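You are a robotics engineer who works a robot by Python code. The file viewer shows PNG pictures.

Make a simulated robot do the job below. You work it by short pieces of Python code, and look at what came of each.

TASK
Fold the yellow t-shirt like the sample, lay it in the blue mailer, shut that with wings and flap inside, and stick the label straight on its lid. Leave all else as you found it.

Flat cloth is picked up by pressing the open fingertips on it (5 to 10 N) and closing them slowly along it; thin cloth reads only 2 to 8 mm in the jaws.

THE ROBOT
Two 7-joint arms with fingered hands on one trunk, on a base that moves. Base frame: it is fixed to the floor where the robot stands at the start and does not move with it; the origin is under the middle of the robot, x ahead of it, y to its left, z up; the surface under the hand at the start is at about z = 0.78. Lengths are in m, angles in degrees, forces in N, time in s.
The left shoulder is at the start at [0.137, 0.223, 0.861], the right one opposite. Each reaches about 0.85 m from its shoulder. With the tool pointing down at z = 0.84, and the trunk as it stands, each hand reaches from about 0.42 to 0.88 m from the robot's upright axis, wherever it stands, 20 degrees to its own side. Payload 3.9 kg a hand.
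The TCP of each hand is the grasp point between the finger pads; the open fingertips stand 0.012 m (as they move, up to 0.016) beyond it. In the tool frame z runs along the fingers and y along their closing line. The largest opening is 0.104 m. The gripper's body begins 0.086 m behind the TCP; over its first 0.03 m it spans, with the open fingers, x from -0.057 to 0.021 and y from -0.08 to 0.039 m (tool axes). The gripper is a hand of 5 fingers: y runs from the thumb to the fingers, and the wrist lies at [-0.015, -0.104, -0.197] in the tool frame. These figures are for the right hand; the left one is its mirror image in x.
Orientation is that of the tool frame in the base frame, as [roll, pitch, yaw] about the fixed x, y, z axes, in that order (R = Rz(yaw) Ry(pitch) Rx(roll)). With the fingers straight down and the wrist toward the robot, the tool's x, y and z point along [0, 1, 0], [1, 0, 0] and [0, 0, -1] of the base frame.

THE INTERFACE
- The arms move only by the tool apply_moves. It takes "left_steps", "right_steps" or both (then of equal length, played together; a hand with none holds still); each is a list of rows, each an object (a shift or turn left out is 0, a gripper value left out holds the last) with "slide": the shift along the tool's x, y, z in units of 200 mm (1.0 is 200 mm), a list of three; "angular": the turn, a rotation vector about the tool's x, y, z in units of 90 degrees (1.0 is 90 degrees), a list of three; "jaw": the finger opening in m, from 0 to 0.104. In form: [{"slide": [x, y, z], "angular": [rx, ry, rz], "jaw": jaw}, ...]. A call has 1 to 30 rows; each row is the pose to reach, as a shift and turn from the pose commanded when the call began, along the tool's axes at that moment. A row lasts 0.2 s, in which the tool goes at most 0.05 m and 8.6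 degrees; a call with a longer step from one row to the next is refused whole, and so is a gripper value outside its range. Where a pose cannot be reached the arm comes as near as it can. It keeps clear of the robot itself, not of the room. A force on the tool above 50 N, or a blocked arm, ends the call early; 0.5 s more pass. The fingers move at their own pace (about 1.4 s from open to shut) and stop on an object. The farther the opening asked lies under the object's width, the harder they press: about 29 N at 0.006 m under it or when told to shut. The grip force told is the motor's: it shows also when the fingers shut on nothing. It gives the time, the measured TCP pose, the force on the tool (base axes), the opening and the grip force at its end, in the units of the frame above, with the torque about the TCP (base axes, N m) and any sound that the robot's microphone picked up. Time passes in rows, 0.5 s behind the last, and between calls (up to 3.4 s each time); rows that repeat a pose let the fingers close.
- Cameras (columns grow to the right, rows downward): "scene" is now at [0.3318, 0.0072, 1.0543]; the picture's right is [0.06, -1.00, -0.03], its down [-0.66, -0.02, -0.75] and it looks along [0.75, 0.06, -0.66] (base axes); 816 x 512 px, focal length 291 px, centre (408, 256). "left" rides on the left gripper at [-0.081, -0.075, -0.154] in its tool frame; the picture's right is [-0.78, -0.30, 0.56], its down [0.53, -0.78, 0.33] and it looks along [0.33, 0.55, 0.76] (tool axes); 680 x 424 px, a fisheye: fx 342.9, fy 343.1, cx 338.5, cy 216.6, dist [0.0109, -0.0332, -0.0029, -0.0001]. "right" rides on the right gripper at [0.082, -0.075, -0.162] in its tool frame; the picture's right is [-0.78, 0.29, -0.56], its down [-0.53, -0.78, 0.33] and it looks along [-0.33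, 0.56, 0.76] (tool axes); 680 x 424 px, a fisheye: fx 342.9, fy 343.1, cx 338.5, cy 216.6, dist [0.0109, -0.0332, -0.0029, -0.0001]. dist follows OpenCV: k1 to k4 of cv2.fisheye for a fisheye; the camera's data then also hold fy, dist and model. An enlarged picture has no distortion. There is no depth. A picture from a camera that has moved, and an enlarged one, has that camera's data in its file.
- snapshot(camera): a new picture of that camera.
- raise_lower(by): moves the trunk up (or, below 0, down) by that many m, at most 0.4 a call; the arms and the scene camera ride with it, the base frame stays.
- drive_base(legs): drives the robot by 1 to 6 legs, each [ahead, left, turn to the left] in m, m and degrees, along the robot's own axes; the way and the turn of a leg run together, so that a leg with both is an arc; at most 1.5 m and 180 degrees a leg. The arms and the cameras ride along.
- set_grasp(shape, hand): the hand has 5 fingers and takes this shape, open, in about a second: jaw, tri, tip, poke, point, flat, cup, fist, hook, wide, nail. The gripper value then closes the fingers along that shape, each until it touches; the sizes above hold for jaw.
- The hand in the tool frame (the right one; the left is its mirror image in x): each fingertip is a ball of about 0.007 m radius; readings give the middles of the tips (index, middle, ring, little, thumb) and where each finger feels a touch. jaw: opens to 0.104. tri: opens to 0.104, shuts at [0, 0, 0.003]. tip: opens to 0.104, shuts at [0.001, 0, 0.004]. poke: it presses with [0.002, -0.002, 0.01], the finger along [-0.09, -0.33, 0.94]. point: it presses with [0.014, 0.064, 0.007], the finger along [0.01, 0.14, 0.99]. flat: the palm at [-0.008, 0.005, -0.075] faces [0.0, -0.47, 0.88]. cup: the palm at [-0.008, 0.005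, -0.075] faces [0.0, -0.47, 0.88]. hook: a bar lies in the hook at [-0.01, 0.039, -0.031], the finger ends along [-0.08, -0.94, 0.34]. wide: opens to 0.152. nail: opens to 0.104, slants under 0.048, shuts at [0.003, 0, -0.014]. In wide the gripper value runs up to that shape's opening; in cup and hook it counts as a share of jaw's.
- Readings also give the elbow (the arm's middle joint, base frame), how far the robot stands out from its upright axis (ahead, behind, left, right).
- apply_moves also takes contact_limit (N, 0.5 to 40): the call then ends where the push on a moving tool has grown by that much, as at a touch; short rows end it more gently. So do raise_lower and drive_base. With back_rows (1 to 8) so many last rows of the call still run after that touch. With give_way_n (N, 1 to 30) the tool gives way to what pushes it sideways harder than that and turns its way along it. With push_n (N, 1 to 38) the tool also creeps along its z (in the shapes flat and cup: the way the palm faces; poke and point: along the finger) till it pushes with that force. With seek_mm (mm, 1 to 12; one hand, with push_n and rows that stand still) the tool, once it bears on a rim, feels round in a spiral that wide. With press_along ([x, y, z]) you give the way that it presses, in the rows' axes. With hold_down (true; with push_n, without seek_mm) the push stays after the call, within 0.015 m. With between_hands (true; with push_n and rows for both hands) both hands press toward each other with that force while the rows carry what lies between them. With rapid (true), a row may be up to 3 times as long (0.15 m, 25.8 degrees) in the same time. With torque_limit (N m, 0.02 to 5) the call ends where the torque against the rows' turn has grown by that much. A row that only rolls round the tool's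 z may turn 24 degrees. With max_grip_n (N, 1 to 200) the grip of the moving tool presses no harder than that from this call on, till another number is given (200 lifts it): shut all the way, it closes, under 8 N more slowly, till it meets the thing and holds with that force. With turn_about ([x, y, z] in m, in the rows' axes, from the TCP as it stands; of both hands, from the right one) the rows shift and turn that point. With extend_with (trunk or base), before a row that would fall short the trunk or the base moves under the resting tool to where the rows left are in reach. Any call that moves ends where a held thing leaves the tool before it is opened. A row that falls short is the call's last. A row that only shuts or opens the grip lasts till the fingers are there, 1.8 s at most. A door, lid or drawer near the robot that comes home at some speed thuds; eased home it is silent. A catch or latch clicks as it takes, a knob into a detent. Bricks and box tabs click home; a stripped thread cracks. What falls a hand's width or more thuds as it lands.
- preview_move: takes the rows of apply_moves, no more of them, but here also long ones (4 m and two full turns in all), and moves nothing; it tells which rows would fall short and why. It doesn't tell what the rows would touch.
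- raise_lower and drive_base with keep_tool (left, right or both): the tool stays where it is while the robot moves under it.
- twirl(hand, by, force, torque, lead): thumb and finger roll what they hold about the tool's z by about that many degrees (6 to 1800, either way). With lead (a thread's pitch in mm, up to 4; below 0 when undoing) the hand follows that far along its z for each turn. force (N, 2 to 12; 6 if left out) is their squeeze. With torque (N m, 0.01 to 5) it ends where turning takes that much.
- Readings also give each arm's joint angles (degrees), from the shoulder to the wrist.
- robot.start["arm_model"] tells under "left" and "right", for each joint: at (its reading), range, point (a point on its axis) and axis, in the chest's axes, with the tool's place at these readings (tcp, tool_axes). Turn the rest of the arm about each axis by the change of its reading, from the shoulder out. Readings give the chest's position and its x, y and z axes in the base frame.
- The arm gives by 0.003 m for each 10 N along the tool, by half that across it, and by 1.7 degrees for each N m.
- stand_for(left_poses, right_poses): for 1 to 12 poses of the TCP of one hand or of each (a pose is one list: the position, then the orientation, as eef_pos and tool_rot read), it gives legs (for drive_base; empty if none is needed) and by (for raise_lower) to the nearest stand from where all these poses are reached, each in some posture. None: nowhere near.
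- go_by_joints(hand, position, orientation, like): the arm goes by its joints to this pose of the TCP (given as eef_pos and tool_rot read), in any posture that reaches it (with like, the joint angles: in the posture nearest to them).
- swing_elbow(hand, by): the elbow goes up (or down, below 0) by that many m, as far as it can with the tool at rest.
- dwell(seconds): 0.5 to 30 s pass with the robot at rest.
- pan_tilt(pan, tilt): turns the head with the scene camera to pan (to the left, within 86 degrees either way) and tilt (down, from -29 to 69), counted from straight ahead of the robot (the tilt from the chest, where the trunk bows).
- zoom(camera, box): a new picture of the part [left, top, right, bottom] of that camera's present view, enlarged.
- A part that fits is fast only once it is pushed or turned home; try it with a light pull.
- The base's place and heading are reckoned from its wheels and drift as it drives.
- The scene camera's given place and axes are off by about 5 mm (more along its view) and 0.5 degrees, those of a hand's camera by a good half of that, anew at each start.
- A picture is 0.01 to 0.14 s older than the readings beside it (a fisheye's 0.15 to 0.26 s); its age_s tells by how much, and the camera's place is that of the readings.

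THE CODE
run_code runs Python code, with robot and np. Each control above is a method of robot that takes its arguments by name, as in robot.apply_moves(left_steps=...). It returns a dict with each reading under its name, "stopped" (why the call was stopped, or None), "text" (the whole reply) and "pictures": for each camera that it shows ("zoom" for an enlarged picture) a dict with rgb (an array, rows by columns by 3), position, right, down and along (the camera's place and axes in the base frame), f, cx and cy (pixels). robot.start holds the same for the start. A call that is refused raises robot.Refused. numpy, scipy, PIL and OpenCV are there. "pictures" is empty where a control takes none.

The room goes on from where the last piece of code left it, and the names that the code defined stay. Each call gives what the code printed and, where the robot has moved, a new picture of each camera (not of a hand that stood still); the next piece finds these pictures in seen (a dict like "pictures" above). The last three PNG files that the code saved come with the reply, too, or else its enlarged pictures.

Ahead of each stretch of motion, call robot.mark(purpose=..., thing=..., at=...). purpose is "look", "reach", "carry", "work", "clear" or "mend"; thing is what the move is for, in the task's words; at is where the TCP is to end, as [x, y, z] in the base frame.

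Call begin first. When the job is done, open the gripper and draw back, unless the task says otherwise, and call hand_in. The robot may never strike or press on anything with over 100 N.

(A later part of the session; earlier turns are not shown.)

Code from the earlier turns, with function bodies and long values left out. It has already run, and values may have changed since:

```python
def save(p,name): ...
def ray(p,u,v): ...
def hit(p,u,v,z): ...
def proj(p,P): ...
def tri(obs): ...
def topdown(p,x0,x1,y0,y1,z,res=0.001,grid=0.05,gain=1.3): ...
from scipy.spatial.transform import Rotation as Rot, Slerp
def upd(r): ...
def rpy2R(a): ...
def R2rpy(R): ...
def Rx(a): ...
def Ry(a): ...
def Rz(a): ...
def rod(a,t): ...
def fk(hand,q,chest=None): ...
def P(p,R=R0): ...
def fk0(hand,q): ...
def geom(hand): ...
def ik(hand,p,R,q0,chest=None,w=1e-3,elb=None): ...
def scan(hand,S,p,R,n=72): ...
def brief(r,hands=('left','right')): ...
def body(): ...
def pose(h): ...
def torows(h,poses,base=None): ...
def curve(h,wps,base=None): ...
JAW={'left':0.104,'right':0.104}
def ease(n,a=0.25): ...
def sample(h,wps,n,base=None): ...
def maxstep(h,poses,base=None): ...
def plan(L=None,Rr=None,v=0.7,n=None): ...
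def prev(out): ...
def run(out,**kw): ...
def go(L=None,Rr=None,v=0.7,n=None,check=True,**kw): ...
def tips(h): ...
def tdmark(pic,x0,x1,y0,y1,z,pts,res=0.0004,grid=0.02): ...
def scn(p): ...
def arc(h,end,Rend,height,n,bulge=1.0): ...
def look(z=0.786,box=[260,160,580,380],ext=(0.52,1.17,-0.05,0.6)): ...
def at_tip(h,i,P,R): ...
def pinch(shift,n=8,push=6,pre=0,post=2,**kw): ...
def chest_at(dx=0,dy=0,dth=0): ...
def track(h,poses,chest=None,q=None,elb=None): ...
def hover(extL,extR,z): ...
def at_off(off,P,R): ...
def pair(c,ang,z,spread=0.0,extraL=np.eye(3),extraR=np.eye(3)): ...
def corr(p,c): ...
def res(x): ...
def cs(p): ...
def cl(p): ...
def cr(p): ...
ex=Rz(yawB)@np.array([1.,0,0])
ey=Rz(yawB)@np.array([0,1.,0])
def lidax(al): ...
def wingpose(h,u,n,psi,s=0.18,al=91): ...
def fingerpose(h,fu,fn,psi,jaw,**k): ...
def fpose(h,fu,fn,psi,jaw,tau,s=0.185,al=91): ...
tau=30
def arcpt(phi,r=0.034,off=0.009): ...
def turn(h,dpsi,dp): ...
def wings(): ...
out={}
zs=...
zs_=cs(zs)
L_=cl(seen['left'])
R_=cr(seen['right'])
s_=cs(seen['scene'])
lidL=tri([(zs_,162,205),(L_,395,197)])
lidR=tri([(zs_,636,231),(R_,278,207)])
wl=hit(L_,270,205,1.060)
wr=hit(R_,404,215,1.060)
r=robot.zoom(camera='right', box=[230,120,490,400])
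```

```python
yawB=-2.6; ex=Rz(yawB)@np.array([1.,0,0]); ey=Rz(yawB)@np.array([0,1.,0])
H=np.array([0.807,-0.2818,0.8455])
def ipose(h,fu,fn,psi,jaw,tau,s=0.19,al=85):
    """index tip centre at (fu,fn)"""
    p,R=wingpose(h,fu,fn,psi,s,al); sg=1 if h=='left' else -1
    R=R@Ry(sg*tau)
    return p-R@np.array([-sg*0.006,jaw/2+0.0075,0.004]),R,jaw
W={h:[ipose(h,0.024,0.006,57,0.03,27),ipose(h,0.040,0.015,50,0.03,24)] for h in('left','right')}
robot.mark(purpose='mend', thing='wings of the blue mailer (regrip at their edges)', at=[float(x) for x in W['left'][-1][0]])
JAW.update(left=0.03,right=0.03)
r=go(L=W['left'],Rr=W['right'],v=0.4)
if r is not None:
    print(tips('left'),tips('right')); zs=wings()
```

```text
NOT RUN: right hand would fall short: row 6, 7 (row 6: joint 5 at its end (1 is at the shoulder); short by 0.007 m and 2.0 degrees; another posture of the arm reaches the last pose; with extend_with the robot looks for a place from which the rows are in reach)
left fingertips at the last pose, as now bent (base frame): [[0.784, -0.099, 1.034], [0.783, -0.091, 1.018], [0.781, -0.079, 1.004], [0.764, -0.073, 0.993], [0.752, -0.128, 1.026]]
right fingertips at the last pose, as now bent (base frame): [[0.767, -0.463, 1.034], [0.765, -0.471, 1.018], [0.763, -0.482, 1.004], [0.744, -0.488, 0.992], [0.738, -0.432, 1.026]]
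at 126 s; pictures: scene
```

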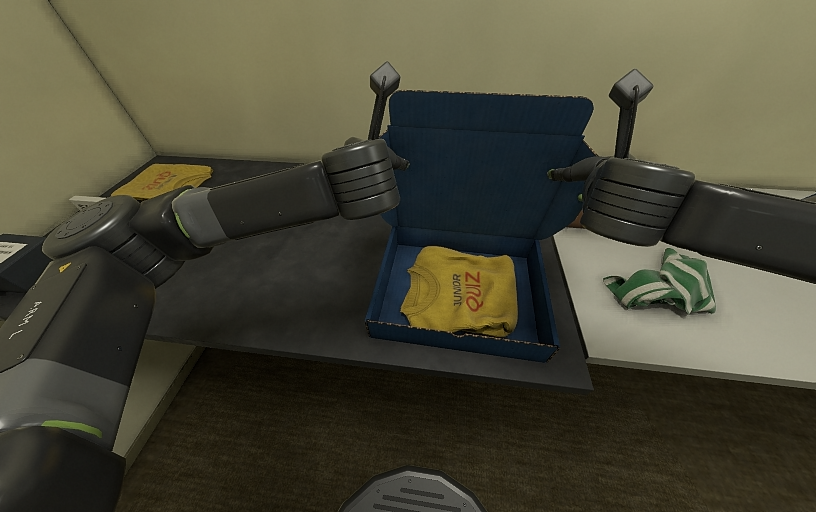

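```python
W={h:[ipose(h,0.024,0.006,57,0.03,32),ipose(h,0.038,0.014,50,0.03,31)] for h in('left','right')}
r=go(L=W['left'],Rr=W['right'],v=0.4)
if r is not None:
    print(tips('left'),tips('right')); zs=wings()
```

```text
t 127.8 stopped: None
  left [0.7656, -0.1107, 1.0289] [172.4, 62.4, 129.9] F [0.7, -0.4, 0.8] gap 0.0335 grip 0.1 elb [0.457, 0.218, 1.051] q [87.4, 48.5, -75.4, 123.1, 21.0, -76.8, 144.7]
  right [0.7503, -0.4486, 1.0288] [172.0, -62.4, 45.1] F [-0.1, 0.0, -0.1] gap 0.0311 grip 0.0 elb [0.389, -0.738, 1.105] q [104.2, 61.3, -94.9, 126.7, -156.4, 68.7, -26.9]
  * left_touch: [[-0.0053, 0.0296, -0.0493], -, [0.0301, 0.0259, -0.0009], [0.0413, 0.0316, -0.0091], -]
  * left joints allow a turn about the tool's z of: [90.0, -70.0]
  * right joints allow a turn about the tool's z of: [360.0, 0.0]
[[ 0.7875 -0.0979  1.0342]
 [ 0.78   -0.0915  1.0189]
 [ 0.7782 -0.0783  1.0058]
 [ 0.7623 -0.0694  0.9974]
 [ 0.7518 -0.129   1.0267]] [[ 0.7683 -0.461   1.0343]
 [ 0.763  -0.4672  1.0189]
 [ 0.7583 -0.4801  1.0061]
 [ 0.7443 -0.4907  0.9991]
 [ 0.7391 -0.4299  1.0259]]
at 128 s; pictures: scene, right, left, z1.png
```

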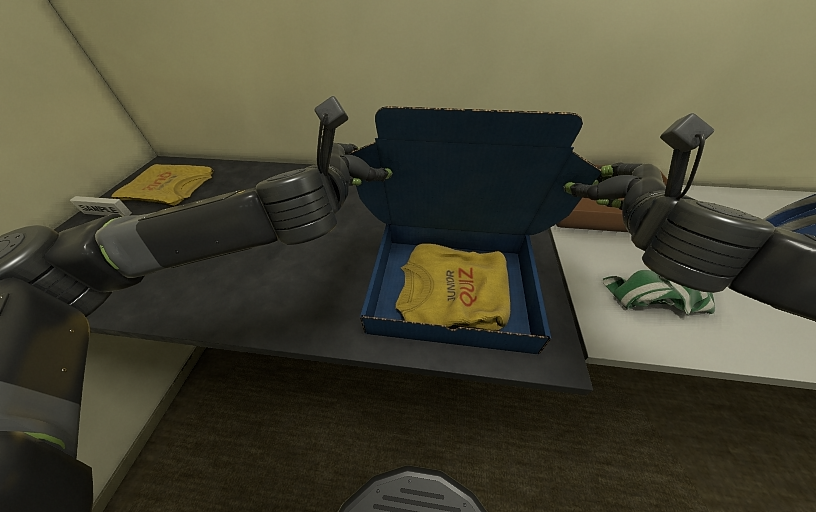

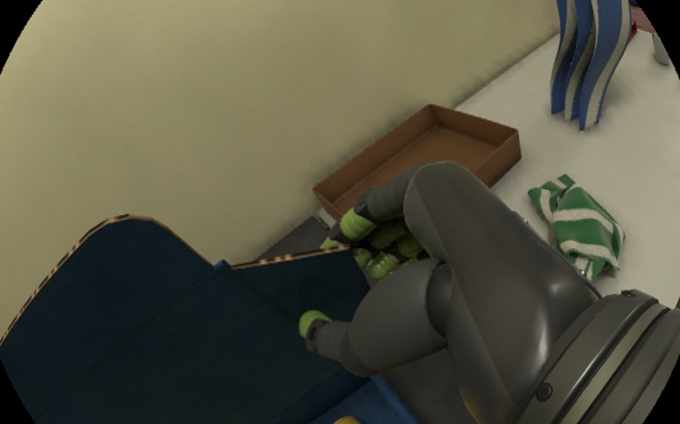

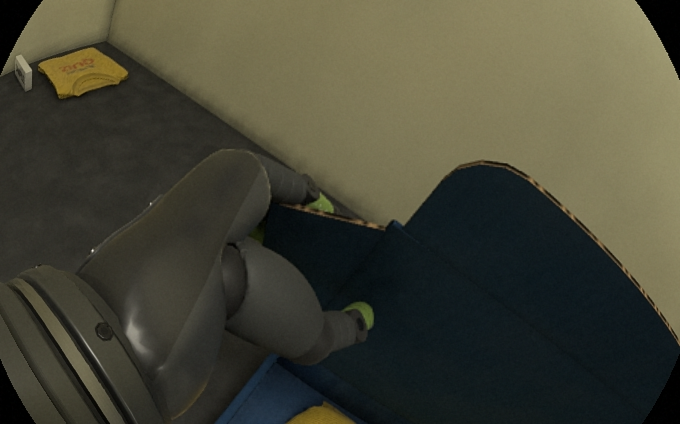

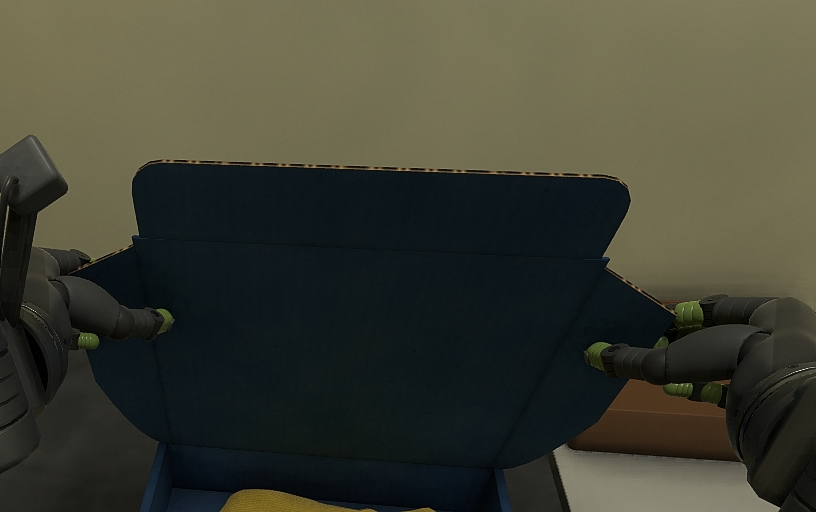

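```python
zs_=cs(zs); L_=cl(seen['left']); R_=cr(seen['right']); s_=cs(seen['scene'])
lidL=tri([(zs_,133,236),(L_,394,221)]); lidR=tri([(zs_,609,259),(R_,222,261)]); print(lidL,lidR)
hl,hr=hit(zs_,168,443,0.8455),hit(zs_,495,468,0.8455)
print('hinge',hl,hr,'front',hit(s_,362,318,0.8455),hit(s_,548,338,0.8455))
wr=tri([(zs_,679,316),(R_,351,247)]); print('wing R',wr)
print('root R',tri([(zs_,607,269),(R_,232,267)]),'root L',tri([(zs_,134,246),(L_,385,228)]))
print('wing L edge pt',tri([(zs_,74,272),(L_,283,205)]))
r=robot.zoom(camera='left', box=[200,120,460,380]); save(r['pictures']['zoom'],'z1.png')
r=robot.zoom(camera='right', box=[200,140,460,400]); save(r['pictures']['zoom'],'z2.png')
```

```text
(array([ 0.7558, -0.1129,  1.0866]), [0.0006710465750478172, 0.0006710465750480195]) (array([ 0.7495, -0.4162,  1.0853]), [0.0003600559004189986, 0.0003600559004189337])
hinge [ 0.8212 -0.1096  0.8455] [ 0.8167 -0.4218  0.8455] front [ 0.5666 -0.1011  0.8455] [ 0.5637 -0.42    0.8455]
wing R (array([ 0.7369, -0.4675,  1.0551]), [0.0010210083646422132, 0.0010210083646423516])
root R (array([ 0.7498, -0.4175,  1.0788]), [0.00011896463108647864, 0.00011896463108667643]) root L (array([ 0.7605, -0.1118,  1.0774]), [0.0008255289107007838, 0.0008255289107007856])
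wing L edge pt (array([ 0.758 , -0.0654,  1.0567]), [0.0009247314837347171, 0.0009247314837348044])
at 128 s; pictures: z1.png, z2.png
```

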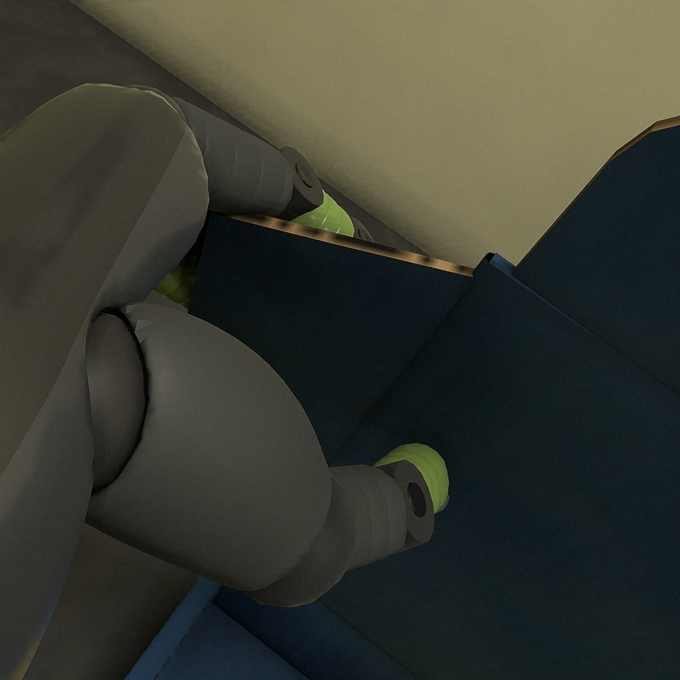

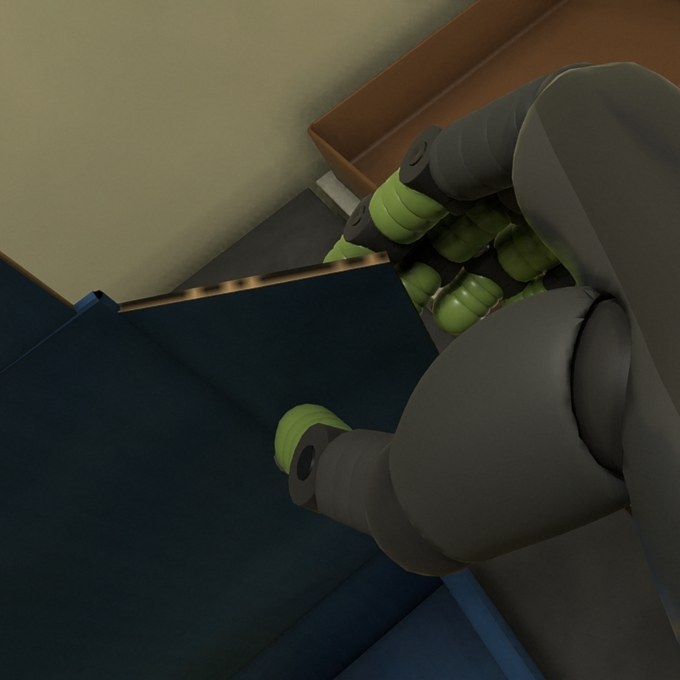

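```python
yawB=-1.0; ex=Rz(yawB)@np.array([1.,0,0]); ey=Rz(yawB)@np.array([0,1.,0])
H=np.array([0.8195,-0.2655,0.8455]); AL=74.7; TAU=42
def wp(h,phi,psi,jaw,r=0.034,off=0.009,al=None): return ipose(h,*arcpt(phi,r,off),psi,jaw,TAU,s=0.19,al=AL if al is None else al)
robot.mark(purpose='mend', thing='wings of the blue mailer (regrip at their edges)', at=[float(x) for x in wp('right',20,30,0.003)[0]])
oR=sample('right',[wp('right',20,30,0.03,off=0.011)],5)+[wp('right',20,30,j) for j in(0.022,0.014,0.007)]+[wp('right',20,30,0.003)[:2]+(0.0,)]*3
out={'right':oR}; print(maxstep('right',oR)); r=prev(out)
if 'every row is in reach' in r['text']:
    r=run(out,max_grip_n=200); print(tips('right'))
    pL,RLc=pose('left')
    oL=sample('left',[(pL+ey*0.022,RLc,0.03),wp('left',11,24,0.03,r=0.037,off=0.012)],9)
    print(maxstep('left',oL)); r=prev({'left':oL})
    if 'every row is in reach' in r['text']:
        r=run({'left':oL}); print(tips('left')); zs=wings()
```

```text
0.6336456735657128
preview: every row is in reach
right fingertips at the last pose, as now bent (base frame): [[0.773, -0.457, 1.031], [0.771, -0.468, 1.018], [0.772, -0.483, 1.008], [0.761, -0.498, 1.003], [0.736, -0.439, 1.017]]
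t 130.5 stopped: None
  right [0.7522, -0.452, 1.0242] [156.8, -53.4, 77.3] F [-1.1, 1.7, 0.8] gap 0.0104 grip 29.1 elb [0.352, -0.757, 1.1031] q [105.7, 68.6, -97.8, 121.4, -152.9, 42.2, -50.4]
  * left_mean force: [1.5, -1.13, 0.65]
  * left_touch: [[-0.0053, 0.029, -0.0486], [0.0141, 0.0162, 0.0012], [0.0291, 0.0246, -0.0015], [0.0406, 0.0305, -0.0132], -]
  * right_mean force: [-0.83, 2.1, 0.62]
  * right_touch: [[0.0069, 0.0068, 0.0019], [-0.0109, 0.0076, 0.0022], [-0.0249, 0.0091, 0.0026], -, [0.0029, 0.0044, -0.001]]
  * right joints allow a turn about the tool's z of: [360.0, -160.0]
[[ 0.7633 -0.4515  1.0311]
 [ 0.7631 -0.4621  1.0174]
 [ 0.7597 -0.475   1.0044]
 [ 0.7482 -0.4901  0.9979]
 [ 0.7498 -0.4516  1.0264]]
0.45514271499102715
preview: every row is in reach
left fingertips at the last pose, as now bent (base frame): [[0.778, -0.074, 1.03], [0.776, -0.064, 1.016], [0.78, -0.049, 1.008], [0.769, -0.033, 1.001], [0.736, -0.088, 1.015]]
t 132.7 stopped: None
  left [0.7557, -0.0766, 1.0222] [156.7, 52.1, 95.1] F [1.5, 1.4, -1.9] gap 0.0314 grip 0.2 elb [0.392, 0.271, 1.067] q [90.0, 63.5, -78.8, 120.6, 32.2, -44.6, 117.7]
  * right_touch: [[0.0127, 0.0048, 0.0032], [-0.0104, 0.0061, 0.0027], -, -, [0.0053, 0.0029, 0.0001]]
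  * left joints allow a turn about the tool's z of: [360.0, -110.0]
[[ 0.7777 -0.075   1.0297]
 [ 0.7761 -0.0637  1.0163]
 [ 0.774  -0.0508  1.0069]
 [ 0.7697 -0.0327  1.0018]
 [ 0.7366 -0.0877  1.0156]]
at 133 s; pictures: scene, right, left, z1.png
```

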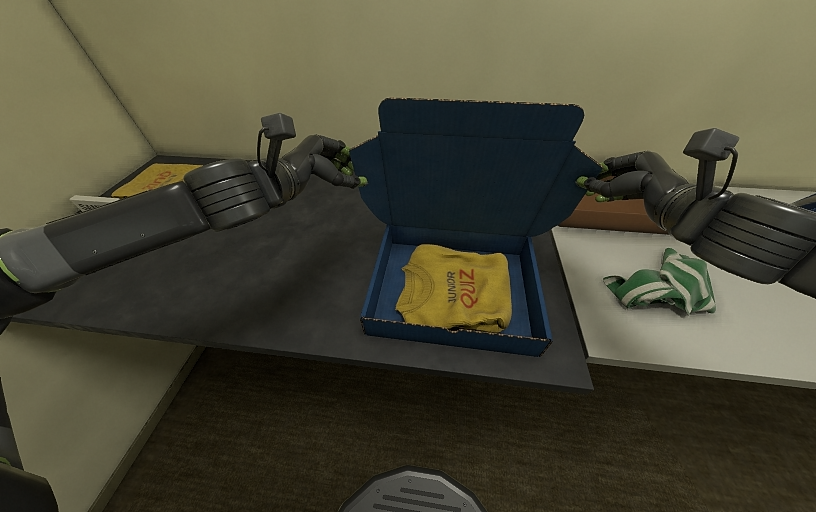

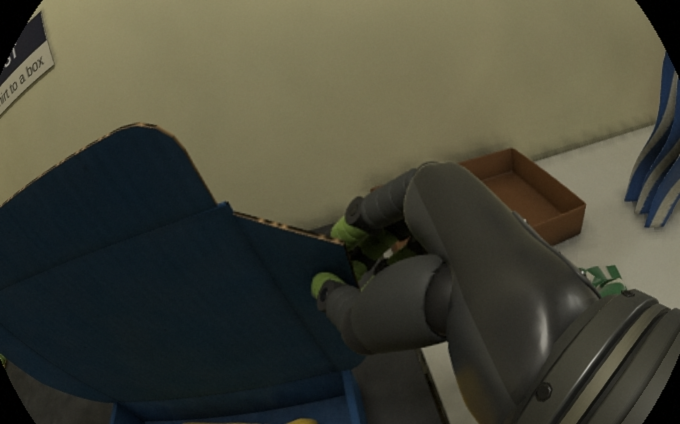

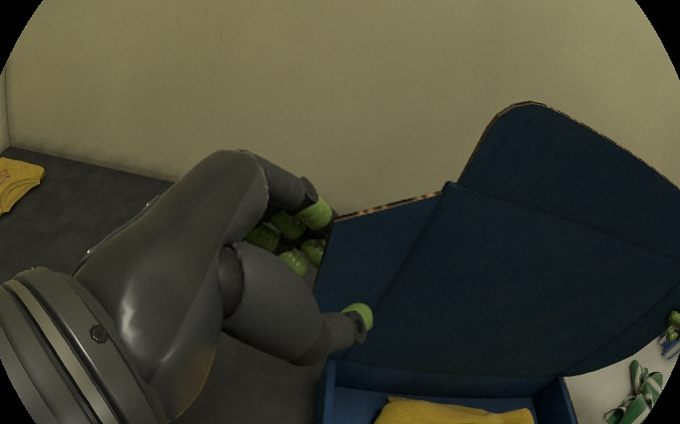

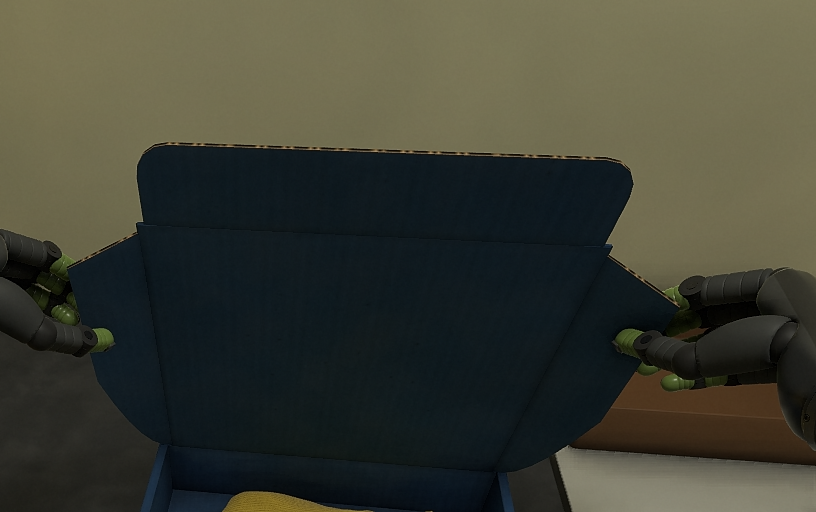

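```python
def lidfit(zs_,L_,R_,a,b,c,d,hl,hr):
    lidL=tri([(zs_,*a),(L_,*b)]); lidR=tri([(zs_,*c),(R_,*d)]); print(lidL,lidR)
    hl,hr=hit(zs_,*hl,0.8455),hit(zs_,*hr,0.8455); print('hinge',hl,hr)
    return lidL[0],lidR[0],hl,hr
zs_=cs(zs); L_=cl(seen['left']); R_=cr(seen['right']); s_=cs(seen['scene'])
lL,lR,hl,hr=lidfit(zs_,L_,R_,(137,223),(446,182),(612,245),(228,202),(168,445),(498,472))
wl=tri([(zs_,68,268),(L_,334,219)]); wr=tri([(zs_,679,307),(R_,345,245)]); print(wl,wr)
top=(lL+lR)/2; hm=(hl+hr)/2
print('yaw top',np.degrees(np.arctan2(-(lL-lR)[0],(lL-lR)[1])),'yaw hinge',np.degrees(np.arctan2(-(hl-hr)[0],(hl-hr)[1])),'al',np.degrees(np.arctan2(top[2]-hm[2],hm[0]-top[0])),top,hm)
def setbox(Hn,yaw):
    global H,yawB,ex,ey
    H=np.array(Hn,float); yawB=yaw; ex=Rz(yawB)@np.array([1.,0,0]); ey=Rz(yawB)@np.array([0,1.,0])
def loc(h,P,al):
    sv,nv=lidax(al); d=np.array(P)-H; return np.stack([d@ey*(1 if h=='left' else -1)-0.151,d@nv,d@sv],-1)
```

```text
(array([ 0.7664, -0.1131,  1.0893]), [0.0010826393841907348, 0.001082639384190595]) (array([ 0.7594, -0.4179,  1.0891]), [0.0007254785461200191, 0.0007254785461198468])
hinge [ 0.8158 -0.1101  0.8455] [ 0.8091 -0.4225  0.8455]
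(array([ 0.7572, -0.0627,  1.0596]), [0.0012436341025025184, 0.0012436341025025641]) (array([ 0.7417, -0.4659,  1.058 ]), [9.491143810245251e-05, 9.491143810256487e-05])
yaw top -1.3311006888146935 yaw hinge -1.232147537085993 al 78.50464889431339 [ 0.7629 -0.2655  1.0892] [ 0.8124 -0.2663  0.8455]
at 133 s; pictures: none, as the robot has not moved
```

```python
setbox([0.8124,-0.266,0.8455],-1.3); AL=78.5
print('corners',loc('left',wl[0],AL),loc('right',wr[0],AL))
print(loc('left',tips('left'),AL),loc('right',tips('right'),AL))
pL,RLc=pose('left')
t=loc('left',tips('left'),AL)[0]; tu,tn=arcpt(18,0.035,0.009); sv,nv=lidax(AL)
d=ey*(tu-t[0])+nv*(tn-t[1]); print(d)
oL=[(pL+d*k+RLc[:,1]*(0.031-max(j,0.003))/2,RLc,j) for k,j in((0.4,0.024),(0.8,0.017),(1,0.010),(1,0.0),(1,0.0),(1,0.0))]
robot.mark(purpose='reach', thing='left wing of the blue mailer', at=[float(x) for x in oL[-1][0]])
r=run({'left':oL})
for h in('left','right'): print(h,loc(h,tips(h),AL))
```

```text
corners [0.051  0.0159 0.2217] [0.0505 0.0224 0.2214]
[[0.0392 0.0015 0.1882]
 [0.0505 0.0061 0.1755]
 [0.0633 0.0102 0.1668]
 [0.0813 0.0158 0.1627]
 [0.0256 0.0443 0.1826]] [[0.0316 0.0056 0.1946]
 [0.0463 0.0105 0.1769]
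 [0.0581 0.0163 0.1661]
 [0.0735 0.0287 0.1613]
 [0.0339 0.0197 0.1893]]
[-0.0008 -0.0031 -0.0002]
t 135.3 stopped: None
  left [0.7663, -0.0737, 1.025] [156.8, 52.1, 95.2] F [0.8, 0.5, -2.0] gap 0.0 grip 23.9 elb [0.397, 0.268, 1.068] q [90.5, 62.6, -78.7, 118.2, 33.6, -43.5, 116.0]
  * left_mean force: [1.31, 1.21, -1.62]
  * left_touch: [[-0.0068, 0.0014, 0.0028], [0.0103, 0.0012, 0.0036], -, -, [0.0003, -0.0022, 0.0024]]
  * right_mean force: [0.27, 0.86, 4.21]
  * right_touch: [[0.0033, 0.0063, 0.0025], [-0.0114, 0.0061, 0.0026], [-0.026, 0.007, 0.0035], -, [0.0021, 0.0041, -0.0012]]
  * left joints allow a turn about the tool's z of: [360.0, -110.0]
left [[0.0368 0.0057 0.1884]
 [0.0465 0.0103 0.1754]
 [0.0582 0.0194 0.1643]
 [0.0764 0.0252 0.1611]
 [0.0357 0.0193 0.185 ]]
right [[0.0369 0.0077 0.1887]
 [0.0457 0.011  0.1768]
 [0.0566 0.0186 0.1662]
 [0.0721 0.0286 0.1635]
 [0.0345 0.0196 0.1901]]
at 135 s; pictures: scene, left
```

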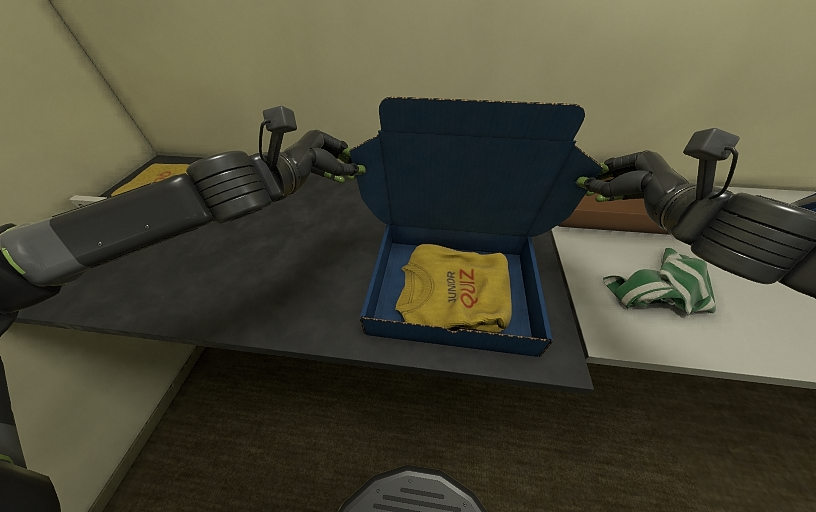

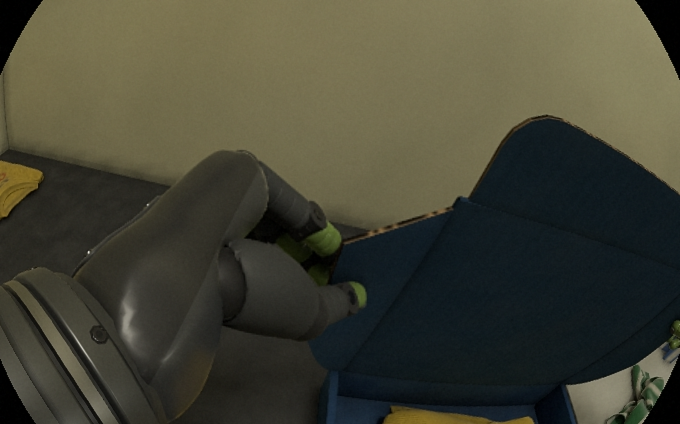

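```python
sv,nv=lidax(AL)
def swing(h,dphi,dpsi,shift=np.zeros(3),base=None,piv=None):
    sg=1 if h=='left' else -1
    p,R=base if base is not None else pose(h)
    c=H+sv*0.187+ey*sg*0.151+nv*0.0
    q=piv if piv is not None else (tips(h)[4]+(tips(h)[0]+tips(h)[1])/2)/2
    Q=Rot.from_rotvec(sv*sg*np.radians(dphi)).as_matrix(); Qh=Rot.from_rotvec(sv*sg*np.radians(dpsi)).as_matrix()
    return c+Q@(q-c)+Qh@(p-q)+shift,Qh@R
out={}
for h,mx in(('left',45),('right',39)):
    out[h]=[swing(h,68*k,mx*min(1,k*1.35)**0.9,(ex*0.004-ey*0.012)*k)+(0.0,) for k in ease(14)]
print([maxstep(h,out[h]) for h in out]); r=prev(out)
if 'every row is in reach' in r['text']:
    robot.mark(purpose='work', thing='wings of the blue mailer (fold inward)', at=[float(x) for x in out['left'][-1][0]])
    r=run(out,contact_limit=25)
    for h in('left','right'): print(h,loc(h,tips(h),AL))
    zs=wings()
```

```text
[np.float64(0.6339635213381078), np.float64(0.5494350518263607)]
preview: every row is in reach
left fingertips at the last pose, as now bent (base frame): [[0.75, -0.12, 1.023], [0.742, -0.117, 1.009], [0.73, -0.114, 0.995], [0.715, -0.105, 0.989], [0.741, -0.131, 1.018]]
right fingertips at the last pose, as now bent (base frame): [[0.741, -0.433, 1.022], [0.735, -0.438, 1.009], [0.725, -0.441, 0.996], [0.708, -0.447, 0.989], [0.733, -0.424, 1.021]]
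t 138.6 stopped: None
  left [0.7421, -0.1186, 1.0189] [164.6, 59.6, 146.8] F [-1.2, 4.9, 1.5] gap 0.0 grip 23.6 elb [0.516, 0.134, 1.042] q [88.0, 30.5, -79.2, 121.4, 11.9, -115.4, 153.2]
  right [0.7338, -0.4279, 1.0205] [164.4, -59.6, 31.9] F [0.0, -8.0, 3.5] gap 0.0073 grip 29.3 elb [0.465, -0.668, 1.141] q [111.0, 42.4, -104.2, 127.1, -153.6, 102.6, -10.1]
  * left_touch: [[-0.0042, 0.0041, 0.005], [0.0098, -0.0004, 0.0066], -, -, [0.0002, -0.0015, 0.001]]
  * right_touch: [[0.0087, 0.0072, 0.0028], [-0.0113, 0.0062, 0.0028], [-0.025, 0.0045, 0.0042], -, [0.0026, 0.0044, -0.0014]]
  * left joints allow a turn about the tool's z of: [360.0, -10.0]
  * right joints allow a turn about the tool's z of: [230.0, -20.0]
left [[ 0.0014  0.0292  0.1852]
 [ 0.0019  0.0409  0.1732]
 [-0.0007  0.055   0.1653]
 [ 0.0101  0.0713  0.1598]
 [-0.0118  0.0375  0.1835]]
right [[0.02   0.0268 0.1916]
 [0.0255 0.039  0.1768]
 [0.0287 0.0506 0.1641]
 [0.0344 0.0695 0.1621]
 [0.0116 0.0382 0.1892]]
at 139 s; pictures: scene, right, left, z1.png
```

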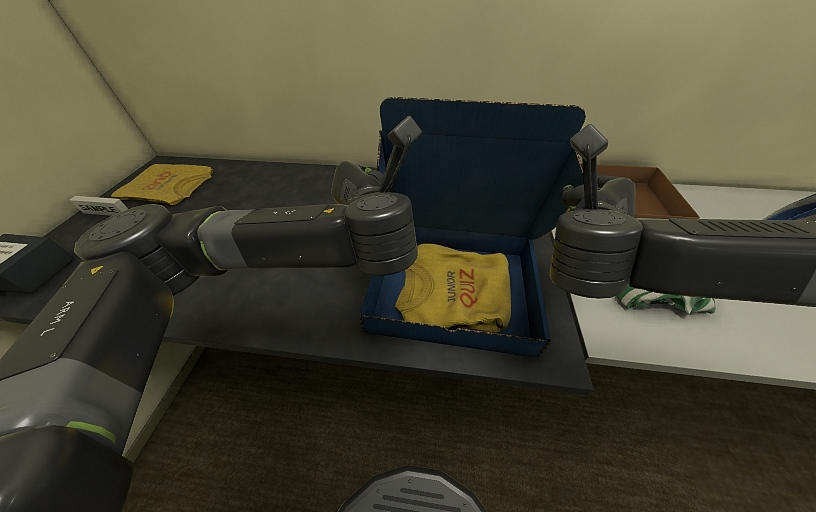

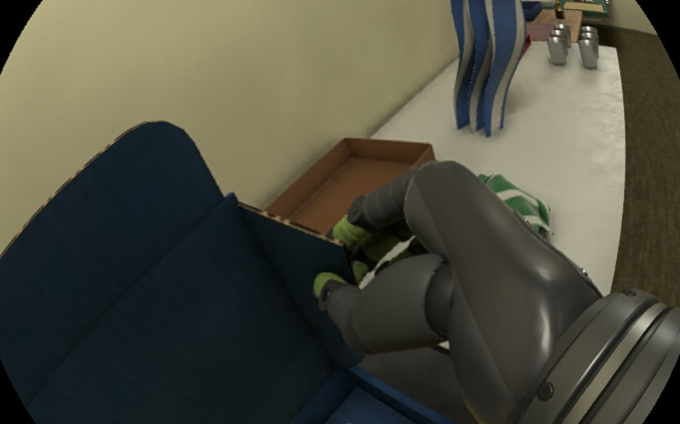

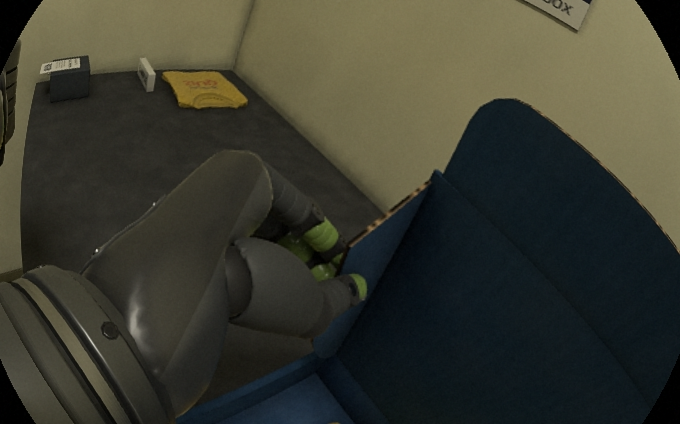

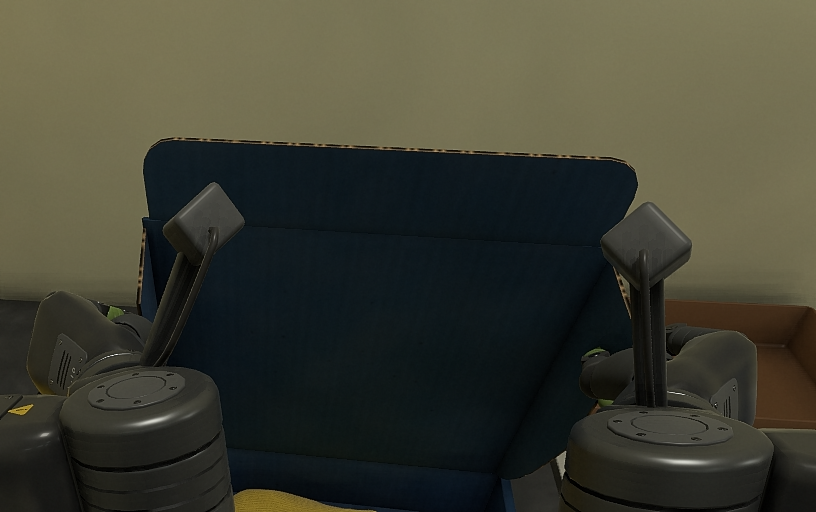

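```python
zs_=cs(zs); L_=cl(seen['left']); R_=cr(seen['right'])
a1=tri([(zs_,143,217),(L_,438,171)]); a2=hit(R_,233,194,a1[0][2]); print(a1,a2)
top=(a1[0]+a2)/2; print(top, loc('left',a1[0],AL),loc('right',a2,AL))
H[1]=top[1]-0.001; AL=float(np.degrees(np.arctan2(top[2]-H[2],H[0]-top[0]))); print(AL,H)
for h in('left','right'): print(h,loc(h,tips(h),AL))
def idx(h,fu,fn,R,jaw,s=0.188,al=None):
    p,_=wingpose(h,fu,fn,0,s,AL if al is None else al); sg=1 if h=='left' else -1
    return p-R@np.array([-sg*0.006,jaw/2+0.0075,0.004]),R,jaw
sv,nv=lidax(AL); out={}
for h,sg,back in(('left',1,14),('right',-1,12)):
    u0,n0,_=loc(h,tips(h),AL)[0]; p,R=pose(h); seq=[]
    K=np.linspace(0,1,13)[1:]
    for i,k in enumerate(K):
        ku=k if h=='right' else max(0,(k-0.25)/0.75)
        fu=u0+(-0.020-u0)*ku; fn=np.interp(k,[0,0.4,0.7,1],[n0,0.038,0.039,0.036])
        seq.append(idx(h,fu,fn,Rot.from_rotvec(-sv*sg*np.radians(back*k)).as_matrix()@R,min(0.028,0.007*(i+2))))
    out[h]=seq
print([maxstep(h,out[h]) for h in out]); r=prev(out)
if 'every row is in reach' in r['text']:
    r=run(out,contact_limit=14)
    for h in('left','right'): print(h,loc(h,tips(h),AL))
    zs=wings()
```

```text
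(array([ 0.7909, -0.1127,  1.0835]), [0.0012516422309292207, 0.0012516422309293272]) [ 0.7688 -0.4237  1.0835]
[ 0.7799 -0.2682  1.0835] [ 0.0018 -0.023   0.2382] [ 0.0077 -0.0083  0.2412]
82.21918696410305 [ 0.8124 -0.2692  0.8455]
left [[ 0.0046  0.0413  0.1829]
 [ 0.0051  0.0521  0.1702]
 [ 0.0025  0.0656  0.1614]
 [ 0.0133  0.0815  0.1549]
 [-0.0086  0.0494  0.1807]]
right [[0.0168 0.0392 0.1895]
 [0.0223 0.0505 0.1739]
 [0.0255 0.0612 0.1605]
 [0.0312 0.08   0.1573]
 [0.0084 0.0504 0.1863]]
[np.float64(0.13565891472868277), np.float64(0.12935292466114148)]
preview: every row is in reach
left fingertips at the last pose, as now bent (base frame): [[0.745, -0.152, 1.023], [0.737, -0.148, 1.01], [0.725, -0.147, 0.999], [0.714, -0.131, 0.99], [0.735, -0.161, 1.02]]
right fingertips at the last pose, as now bent (base frame): [[0.744, -0.385, 1.027], [0.736, -0.393, 1.01], [0.728, -0.399, 0.996], [0.711, -0.409, 0.99], [0.731, -0.38, 1.022]]
t 141.8 stopped: None
  left [0.736, -0.1546, 1.021] [162.2, 58.4, 130.1] F [0.7, 0.8, -0.5] gap 0.0283 grip 0.1 elb [0.508, 0.15, 1.041] q [87.9, 33.6, -78.4, 125.2, 13.3, -102.7, 147.1]
  right [0.7316, -0.3801, 1.0191] [162.6, -58.5, 46.2] F [0.3, -0.3, 0.3] gap 0.0291 grip 0.1 elb [0.465, -0.663, 1.155] q [114.8, 41.4, -108.0, 128.8, -155.0, 91.9, -12.4]
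  * right_touch: [[0.007, 0.0144, 0.0041], -, -, -, -]
  * left joints allow a turn about the tool's z of: [360.0, -40.0]
  * right joints allow a turn about the tool's z of: [240.0, -10.0]
left [[-0.0246  0.0374  0.1886]
 [-0.0184  0.0451  0.1748]
 [-0.0092  0.0545  0.165 ]
 [ 0.0026  0.0687  0.1603]
 [-0.0582  0.0644  0.1808]]
right [[-0.0243  0.0358  0.1871]
 [-0.0183  0.0445  0.1732]
 [-0.01    0.0558  0.1617]
 [ 0.0034  0.0691  0.1569]
 [-0.0563  0.064   0.1785]]
at 142 s; pictures: scene, right, left, z1.png
```

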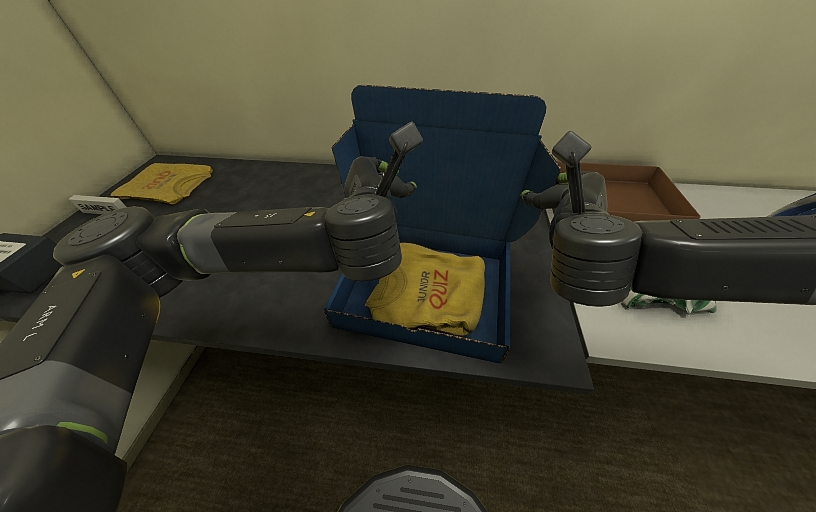

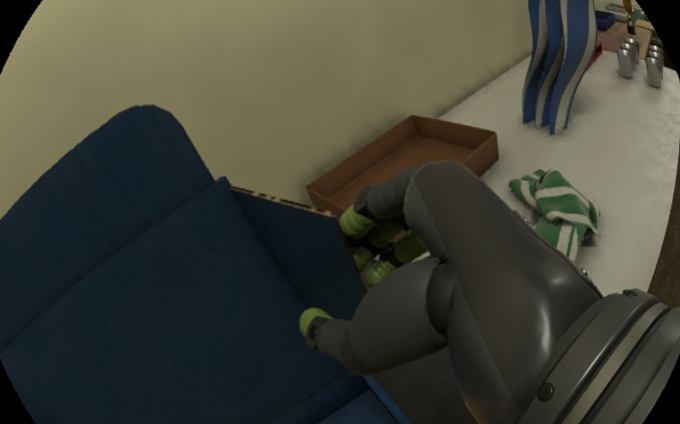

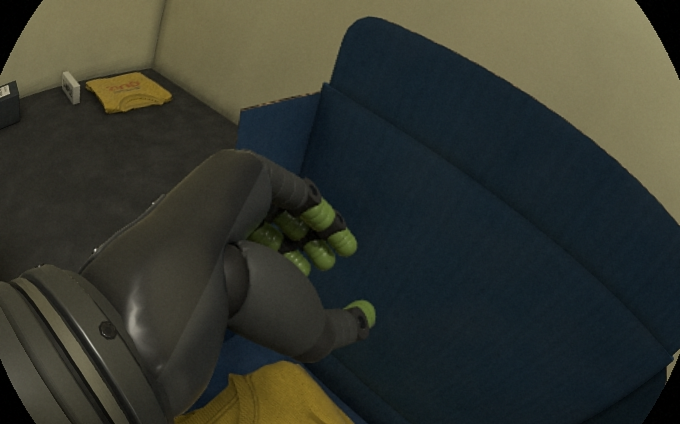

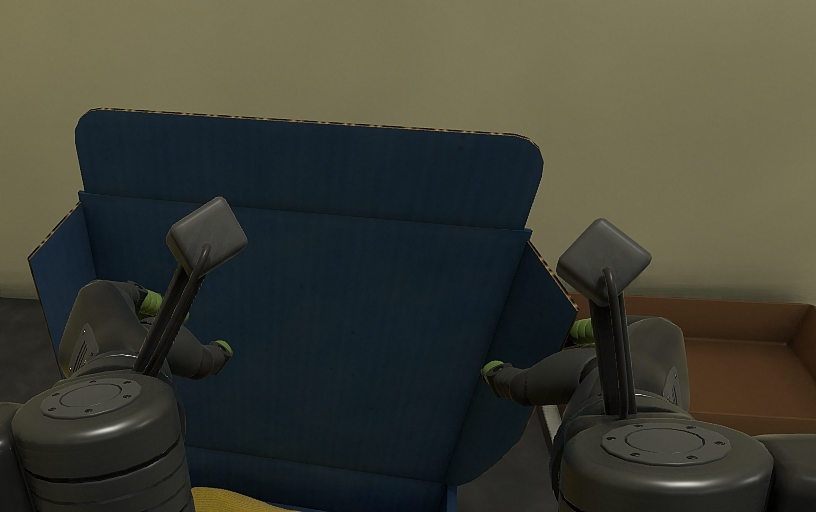

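```python
def state(lidL,lidR,hl,hr,wL=None,wR=None):
    global AL
    top=(lidL+lidR)/2; hm=(hl+hr)/2
    y1=np.degrees(np.arctan2(-(lidL-lidR)[0],(lidL-lidR)[1])); y2=np.degrees(np.arctan2(-(hl-hr)[0],(hl-hr)[1]))
    setbox(hm,(y1+y2)/2); d=top-hm; AL=float(np.degrees(np.arctan2(d[2],-d@ex)))
    print('H',H,'yaw',y1,y2,'AL',AL,'lat',d@ey,'len',np.linalg.norm(d),np.linalg.norm(lidL-lidR))
    for h,w in(('left',wL),('right',wR)):
        if w is not None:
            l=loc(h,w,AL); print(h,'wing',l,np.degrees(np.arctan2(l[1],l[0])))
zs_=cs(zs); L_=cl(seen['left']); R_=cr(seen['right']); s_=cs(seen['scene'])
a1=tri([(zs_,79,191),(L_,324,83)]); a2=tri([(zs_,532,230),(R_,225,177),(L_,676,357)]); w1=tri([(zs_,28,259),(L_,241,110)]); w2=tri([(zs_,579,309),(R_,336,214)])
print(a1,a2,w1,w2)
fl,fr,hr=hit(s_,328,310,0.8455),hit(s_,509,348,0.8455),hit(zs_,447,485,0.8455); print(fl,fr,hr)
d=(fl-fr)/np.linalg.norm(fl-fr); state(a1[0],a2[0],hr+d*0.311,hr,w1[0],w2[0])
for h in('left','right'): print(h,loc(h,tips(h),AL))
```

```text
(array([ 0.7999, -0.0659,  1.0934]), [0.00047519157928768946, 0.0004751915792870712]) (array([ 0.7608, -0.3671,  1.0954]), [0.001234497375375883, 0.0016340978158053976, 0.0028212268346194495]) (array([ 0.7611, -0.0332,  1.0617]), [0.0009961337806793317, 0.0009961337806794082]) (array([ 0.7147, -0.3948,  1.0677]), [0.0001662121194553777, 0.00016621211945510683])
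[ 0.5745 -0.0362  0.8455] [ 0.5373 -0.3527  0.8455] [ 0.7856 -0.3736  0.8455]
H [ 0.8038 -0.2191  0.8455] yaw -7.3981700336848 -6.71425732802342 AL 84.5916910555329 lat -0.0002529796208659623 len 0.2500077722071264 0.30378952074297133
left wing [0.0283 0.0445 0.2214] 57.5276052590166
right wing [0.0343 0.0456 0.2275] 53.041157564528824
left [[-0.0801  0.0428  0.1867]
 [-0.0746  0.0505  0.1727]
 [-0.0662  0.0605  0.1625]
 [-0.0558  0.0755  0.1573]
 [-0.1162  0.066   0.1774]]
right [[0.0298 0.0159 0.1829]
 [0.0364 0.0234 0.1686]
 [0.0457 0.0333 0.1565]
 [0.0603 0.045  0.1511]
 [0.0006 0.0468 0.1733]]
at 142 s; pictures: none, as the robot has not moved
```

```python
JAW.update(left=0.028,right=0.028); TAU=34
def ip(h,fu,fn,psi,jaw,s=0.183): return ipose(h,fu,fn,psi,jaw,TAU,s=s,al=AL)
L=[ip('left',-0.05,0.078,55,0.03),ip('left',0.025,0.078,48,0.04),ip('left',0.052,0.045,42,0.04),ip('left',*arcpt(57,0.036,0.013),42,0.04)]
Rr=[ip('right',*arcpt(50,0.036,0.014),44,0.04)]
robot.mark(purpose='mend', thing='wings of the blue mailer', at=[float(x) for x in L[-1][0]])
r=go(L=L,Rr=Rr,v=0.5)
if r is not None:
    for h in('left','right'): print(h,loc(h,tips(h),AL))
    zs=wings()
```

```text
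t 145.6 stopped: None
  left [0.7607, -0.0455, 1.0201] [171.7, 59.3, 118.0] F [1.6, 1.4, -0.8] gap 0.0394 grip 0.0 elb [0.384, 0.274, 1.057] q [85.3, 64.7, -72.5, 121.3, 33.9, -52.2, 127.6]
  right [0.7238, -0.3815, 1.0208] [171.9, -59.5, 45.7] F [0.1, -0.1, 0.1] gap 0.0401 grip 0.0 elb [0.436, -0.696, 1.149] q [115.3, 49.2, -106.7, 130.9, -153.2, 79.4, -16.1]
  * left joints allow a turn about the tool's z of: [360.0, -90.0]
  * right joints allow a turn about the tool's z of: [360.0, -10.0]
left [[ 0.0287  0.0234  0.1822]
 [ 0.0355  0.029   0.1687]
 [ 0.0459  0.037   0.1579]
 [ 0.0613  0.0493  0.151 ]
 [-0.0049  0.0663  0.1782]]
right [[ 0.0346  0.0182  0.1827]
 [ 0.0407  0.0248  0.1683]
 [ 0.0486  0.0335  0.156 ]
 [ 0.0643  0.0456  0.1507]
 [-0.0009  0.061   0.1786]]
at 146 s; pictures: scene, right, left, z1.png
```

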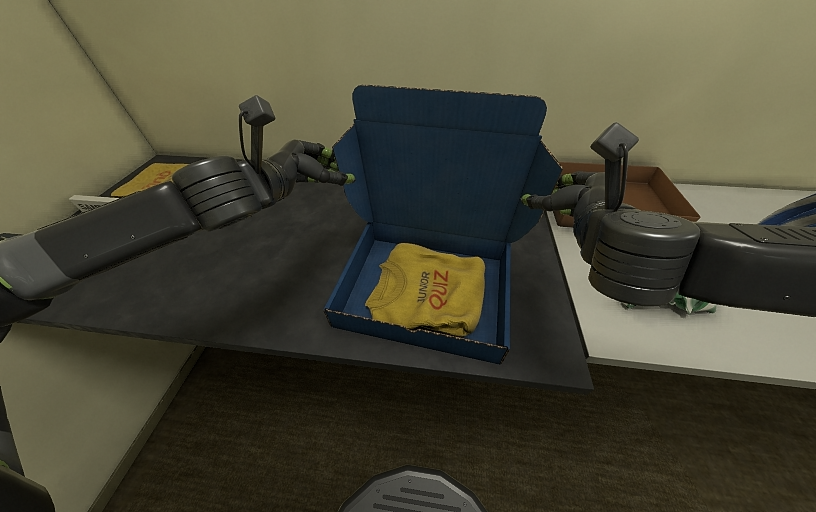

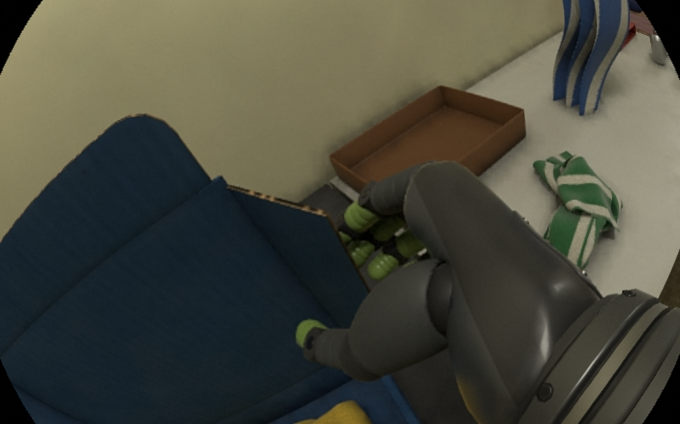

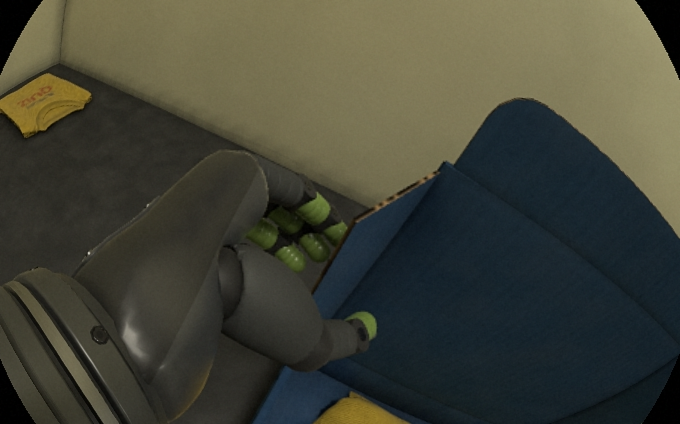

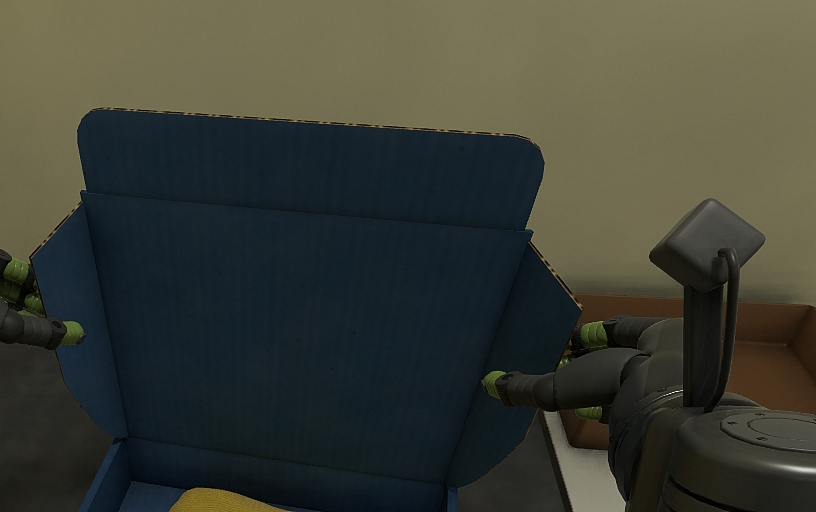

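```python
zs_=cs(zs); L_=cl(seen['left']); R_=cr(seen['right'])
zl=robot.zoom(camera='left', box=[280,130,480,330])['pictures']['zoom']; zr=robot.zoom(camera='right', box=[190,140,390,340])['pictures']['zoom']
save(zl,'z1.png'); save(zr,'z2.png')
a1=tri([(zs_,81,191),(L_,446,162)]); a2=tri([(zs_,532,230),(R_,221,177)]); w1=tri([(zs_,31,259),(L_,355,221)]); w2=tri([(zs_,582,307),(R_,326,214)])
print(a1,a2,w1,w2)
state(a1[0],a2[0],hit(zs_,128,439,0.8455),hit(zs_,447,485,0.8455),w1[0],w2[0])
for h in('left','right'): print(h,loc(h,tips(h),AL))
```

```text
(array([ 0.7992, -0.0666,  1.0944]), [0.0006221874685612249, 0.0006221874685616627]) (array([ 0.7645, -0.3683,  1.0926]), [0.00039825877016314476, 0.0003982587701631782]) (array([ 0.7608, -0.0352,  1.0622]), [0.0008794360110147068, 0.000879436011014698]) (array([ 0.722 , -0.3995,  1.0648]), [0.000693928666406272, 0.0006939286664061505])
H [ 0.803  -0.2212  0.8455] yaw -6.570625040937514 -6.3116365635377045 AL 85.06167896335708 lat 0.0014125542935740345 len 0.24890982780481868 0.3036872061275474
left wing [0.0292 0.0439 0.2213] 56.41385228121619
right wing [0.0352 0.0413 0.2236] 49.60944449505046
left [[ 0.0313  0.0224  0.1818]
 [ 0.0382  0.0279  0.1682]
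 [ 0.0487  0.0357  0.1573]
 [ 0.0642  0.0477  0.1503]
 [-0.0018  0.0656  0.1775]]
right [[ 0.032   0.0211  0.1827]
 [ 0.0381  0.0277  0.1682]
 [ 0.0459  0.0363  0.1559]
 [ 0.0615  0.0486  0.1504]
 [-0.0039  0.0635  0.1782]]
at 146 s; pictures: z1.png, z2.png
```

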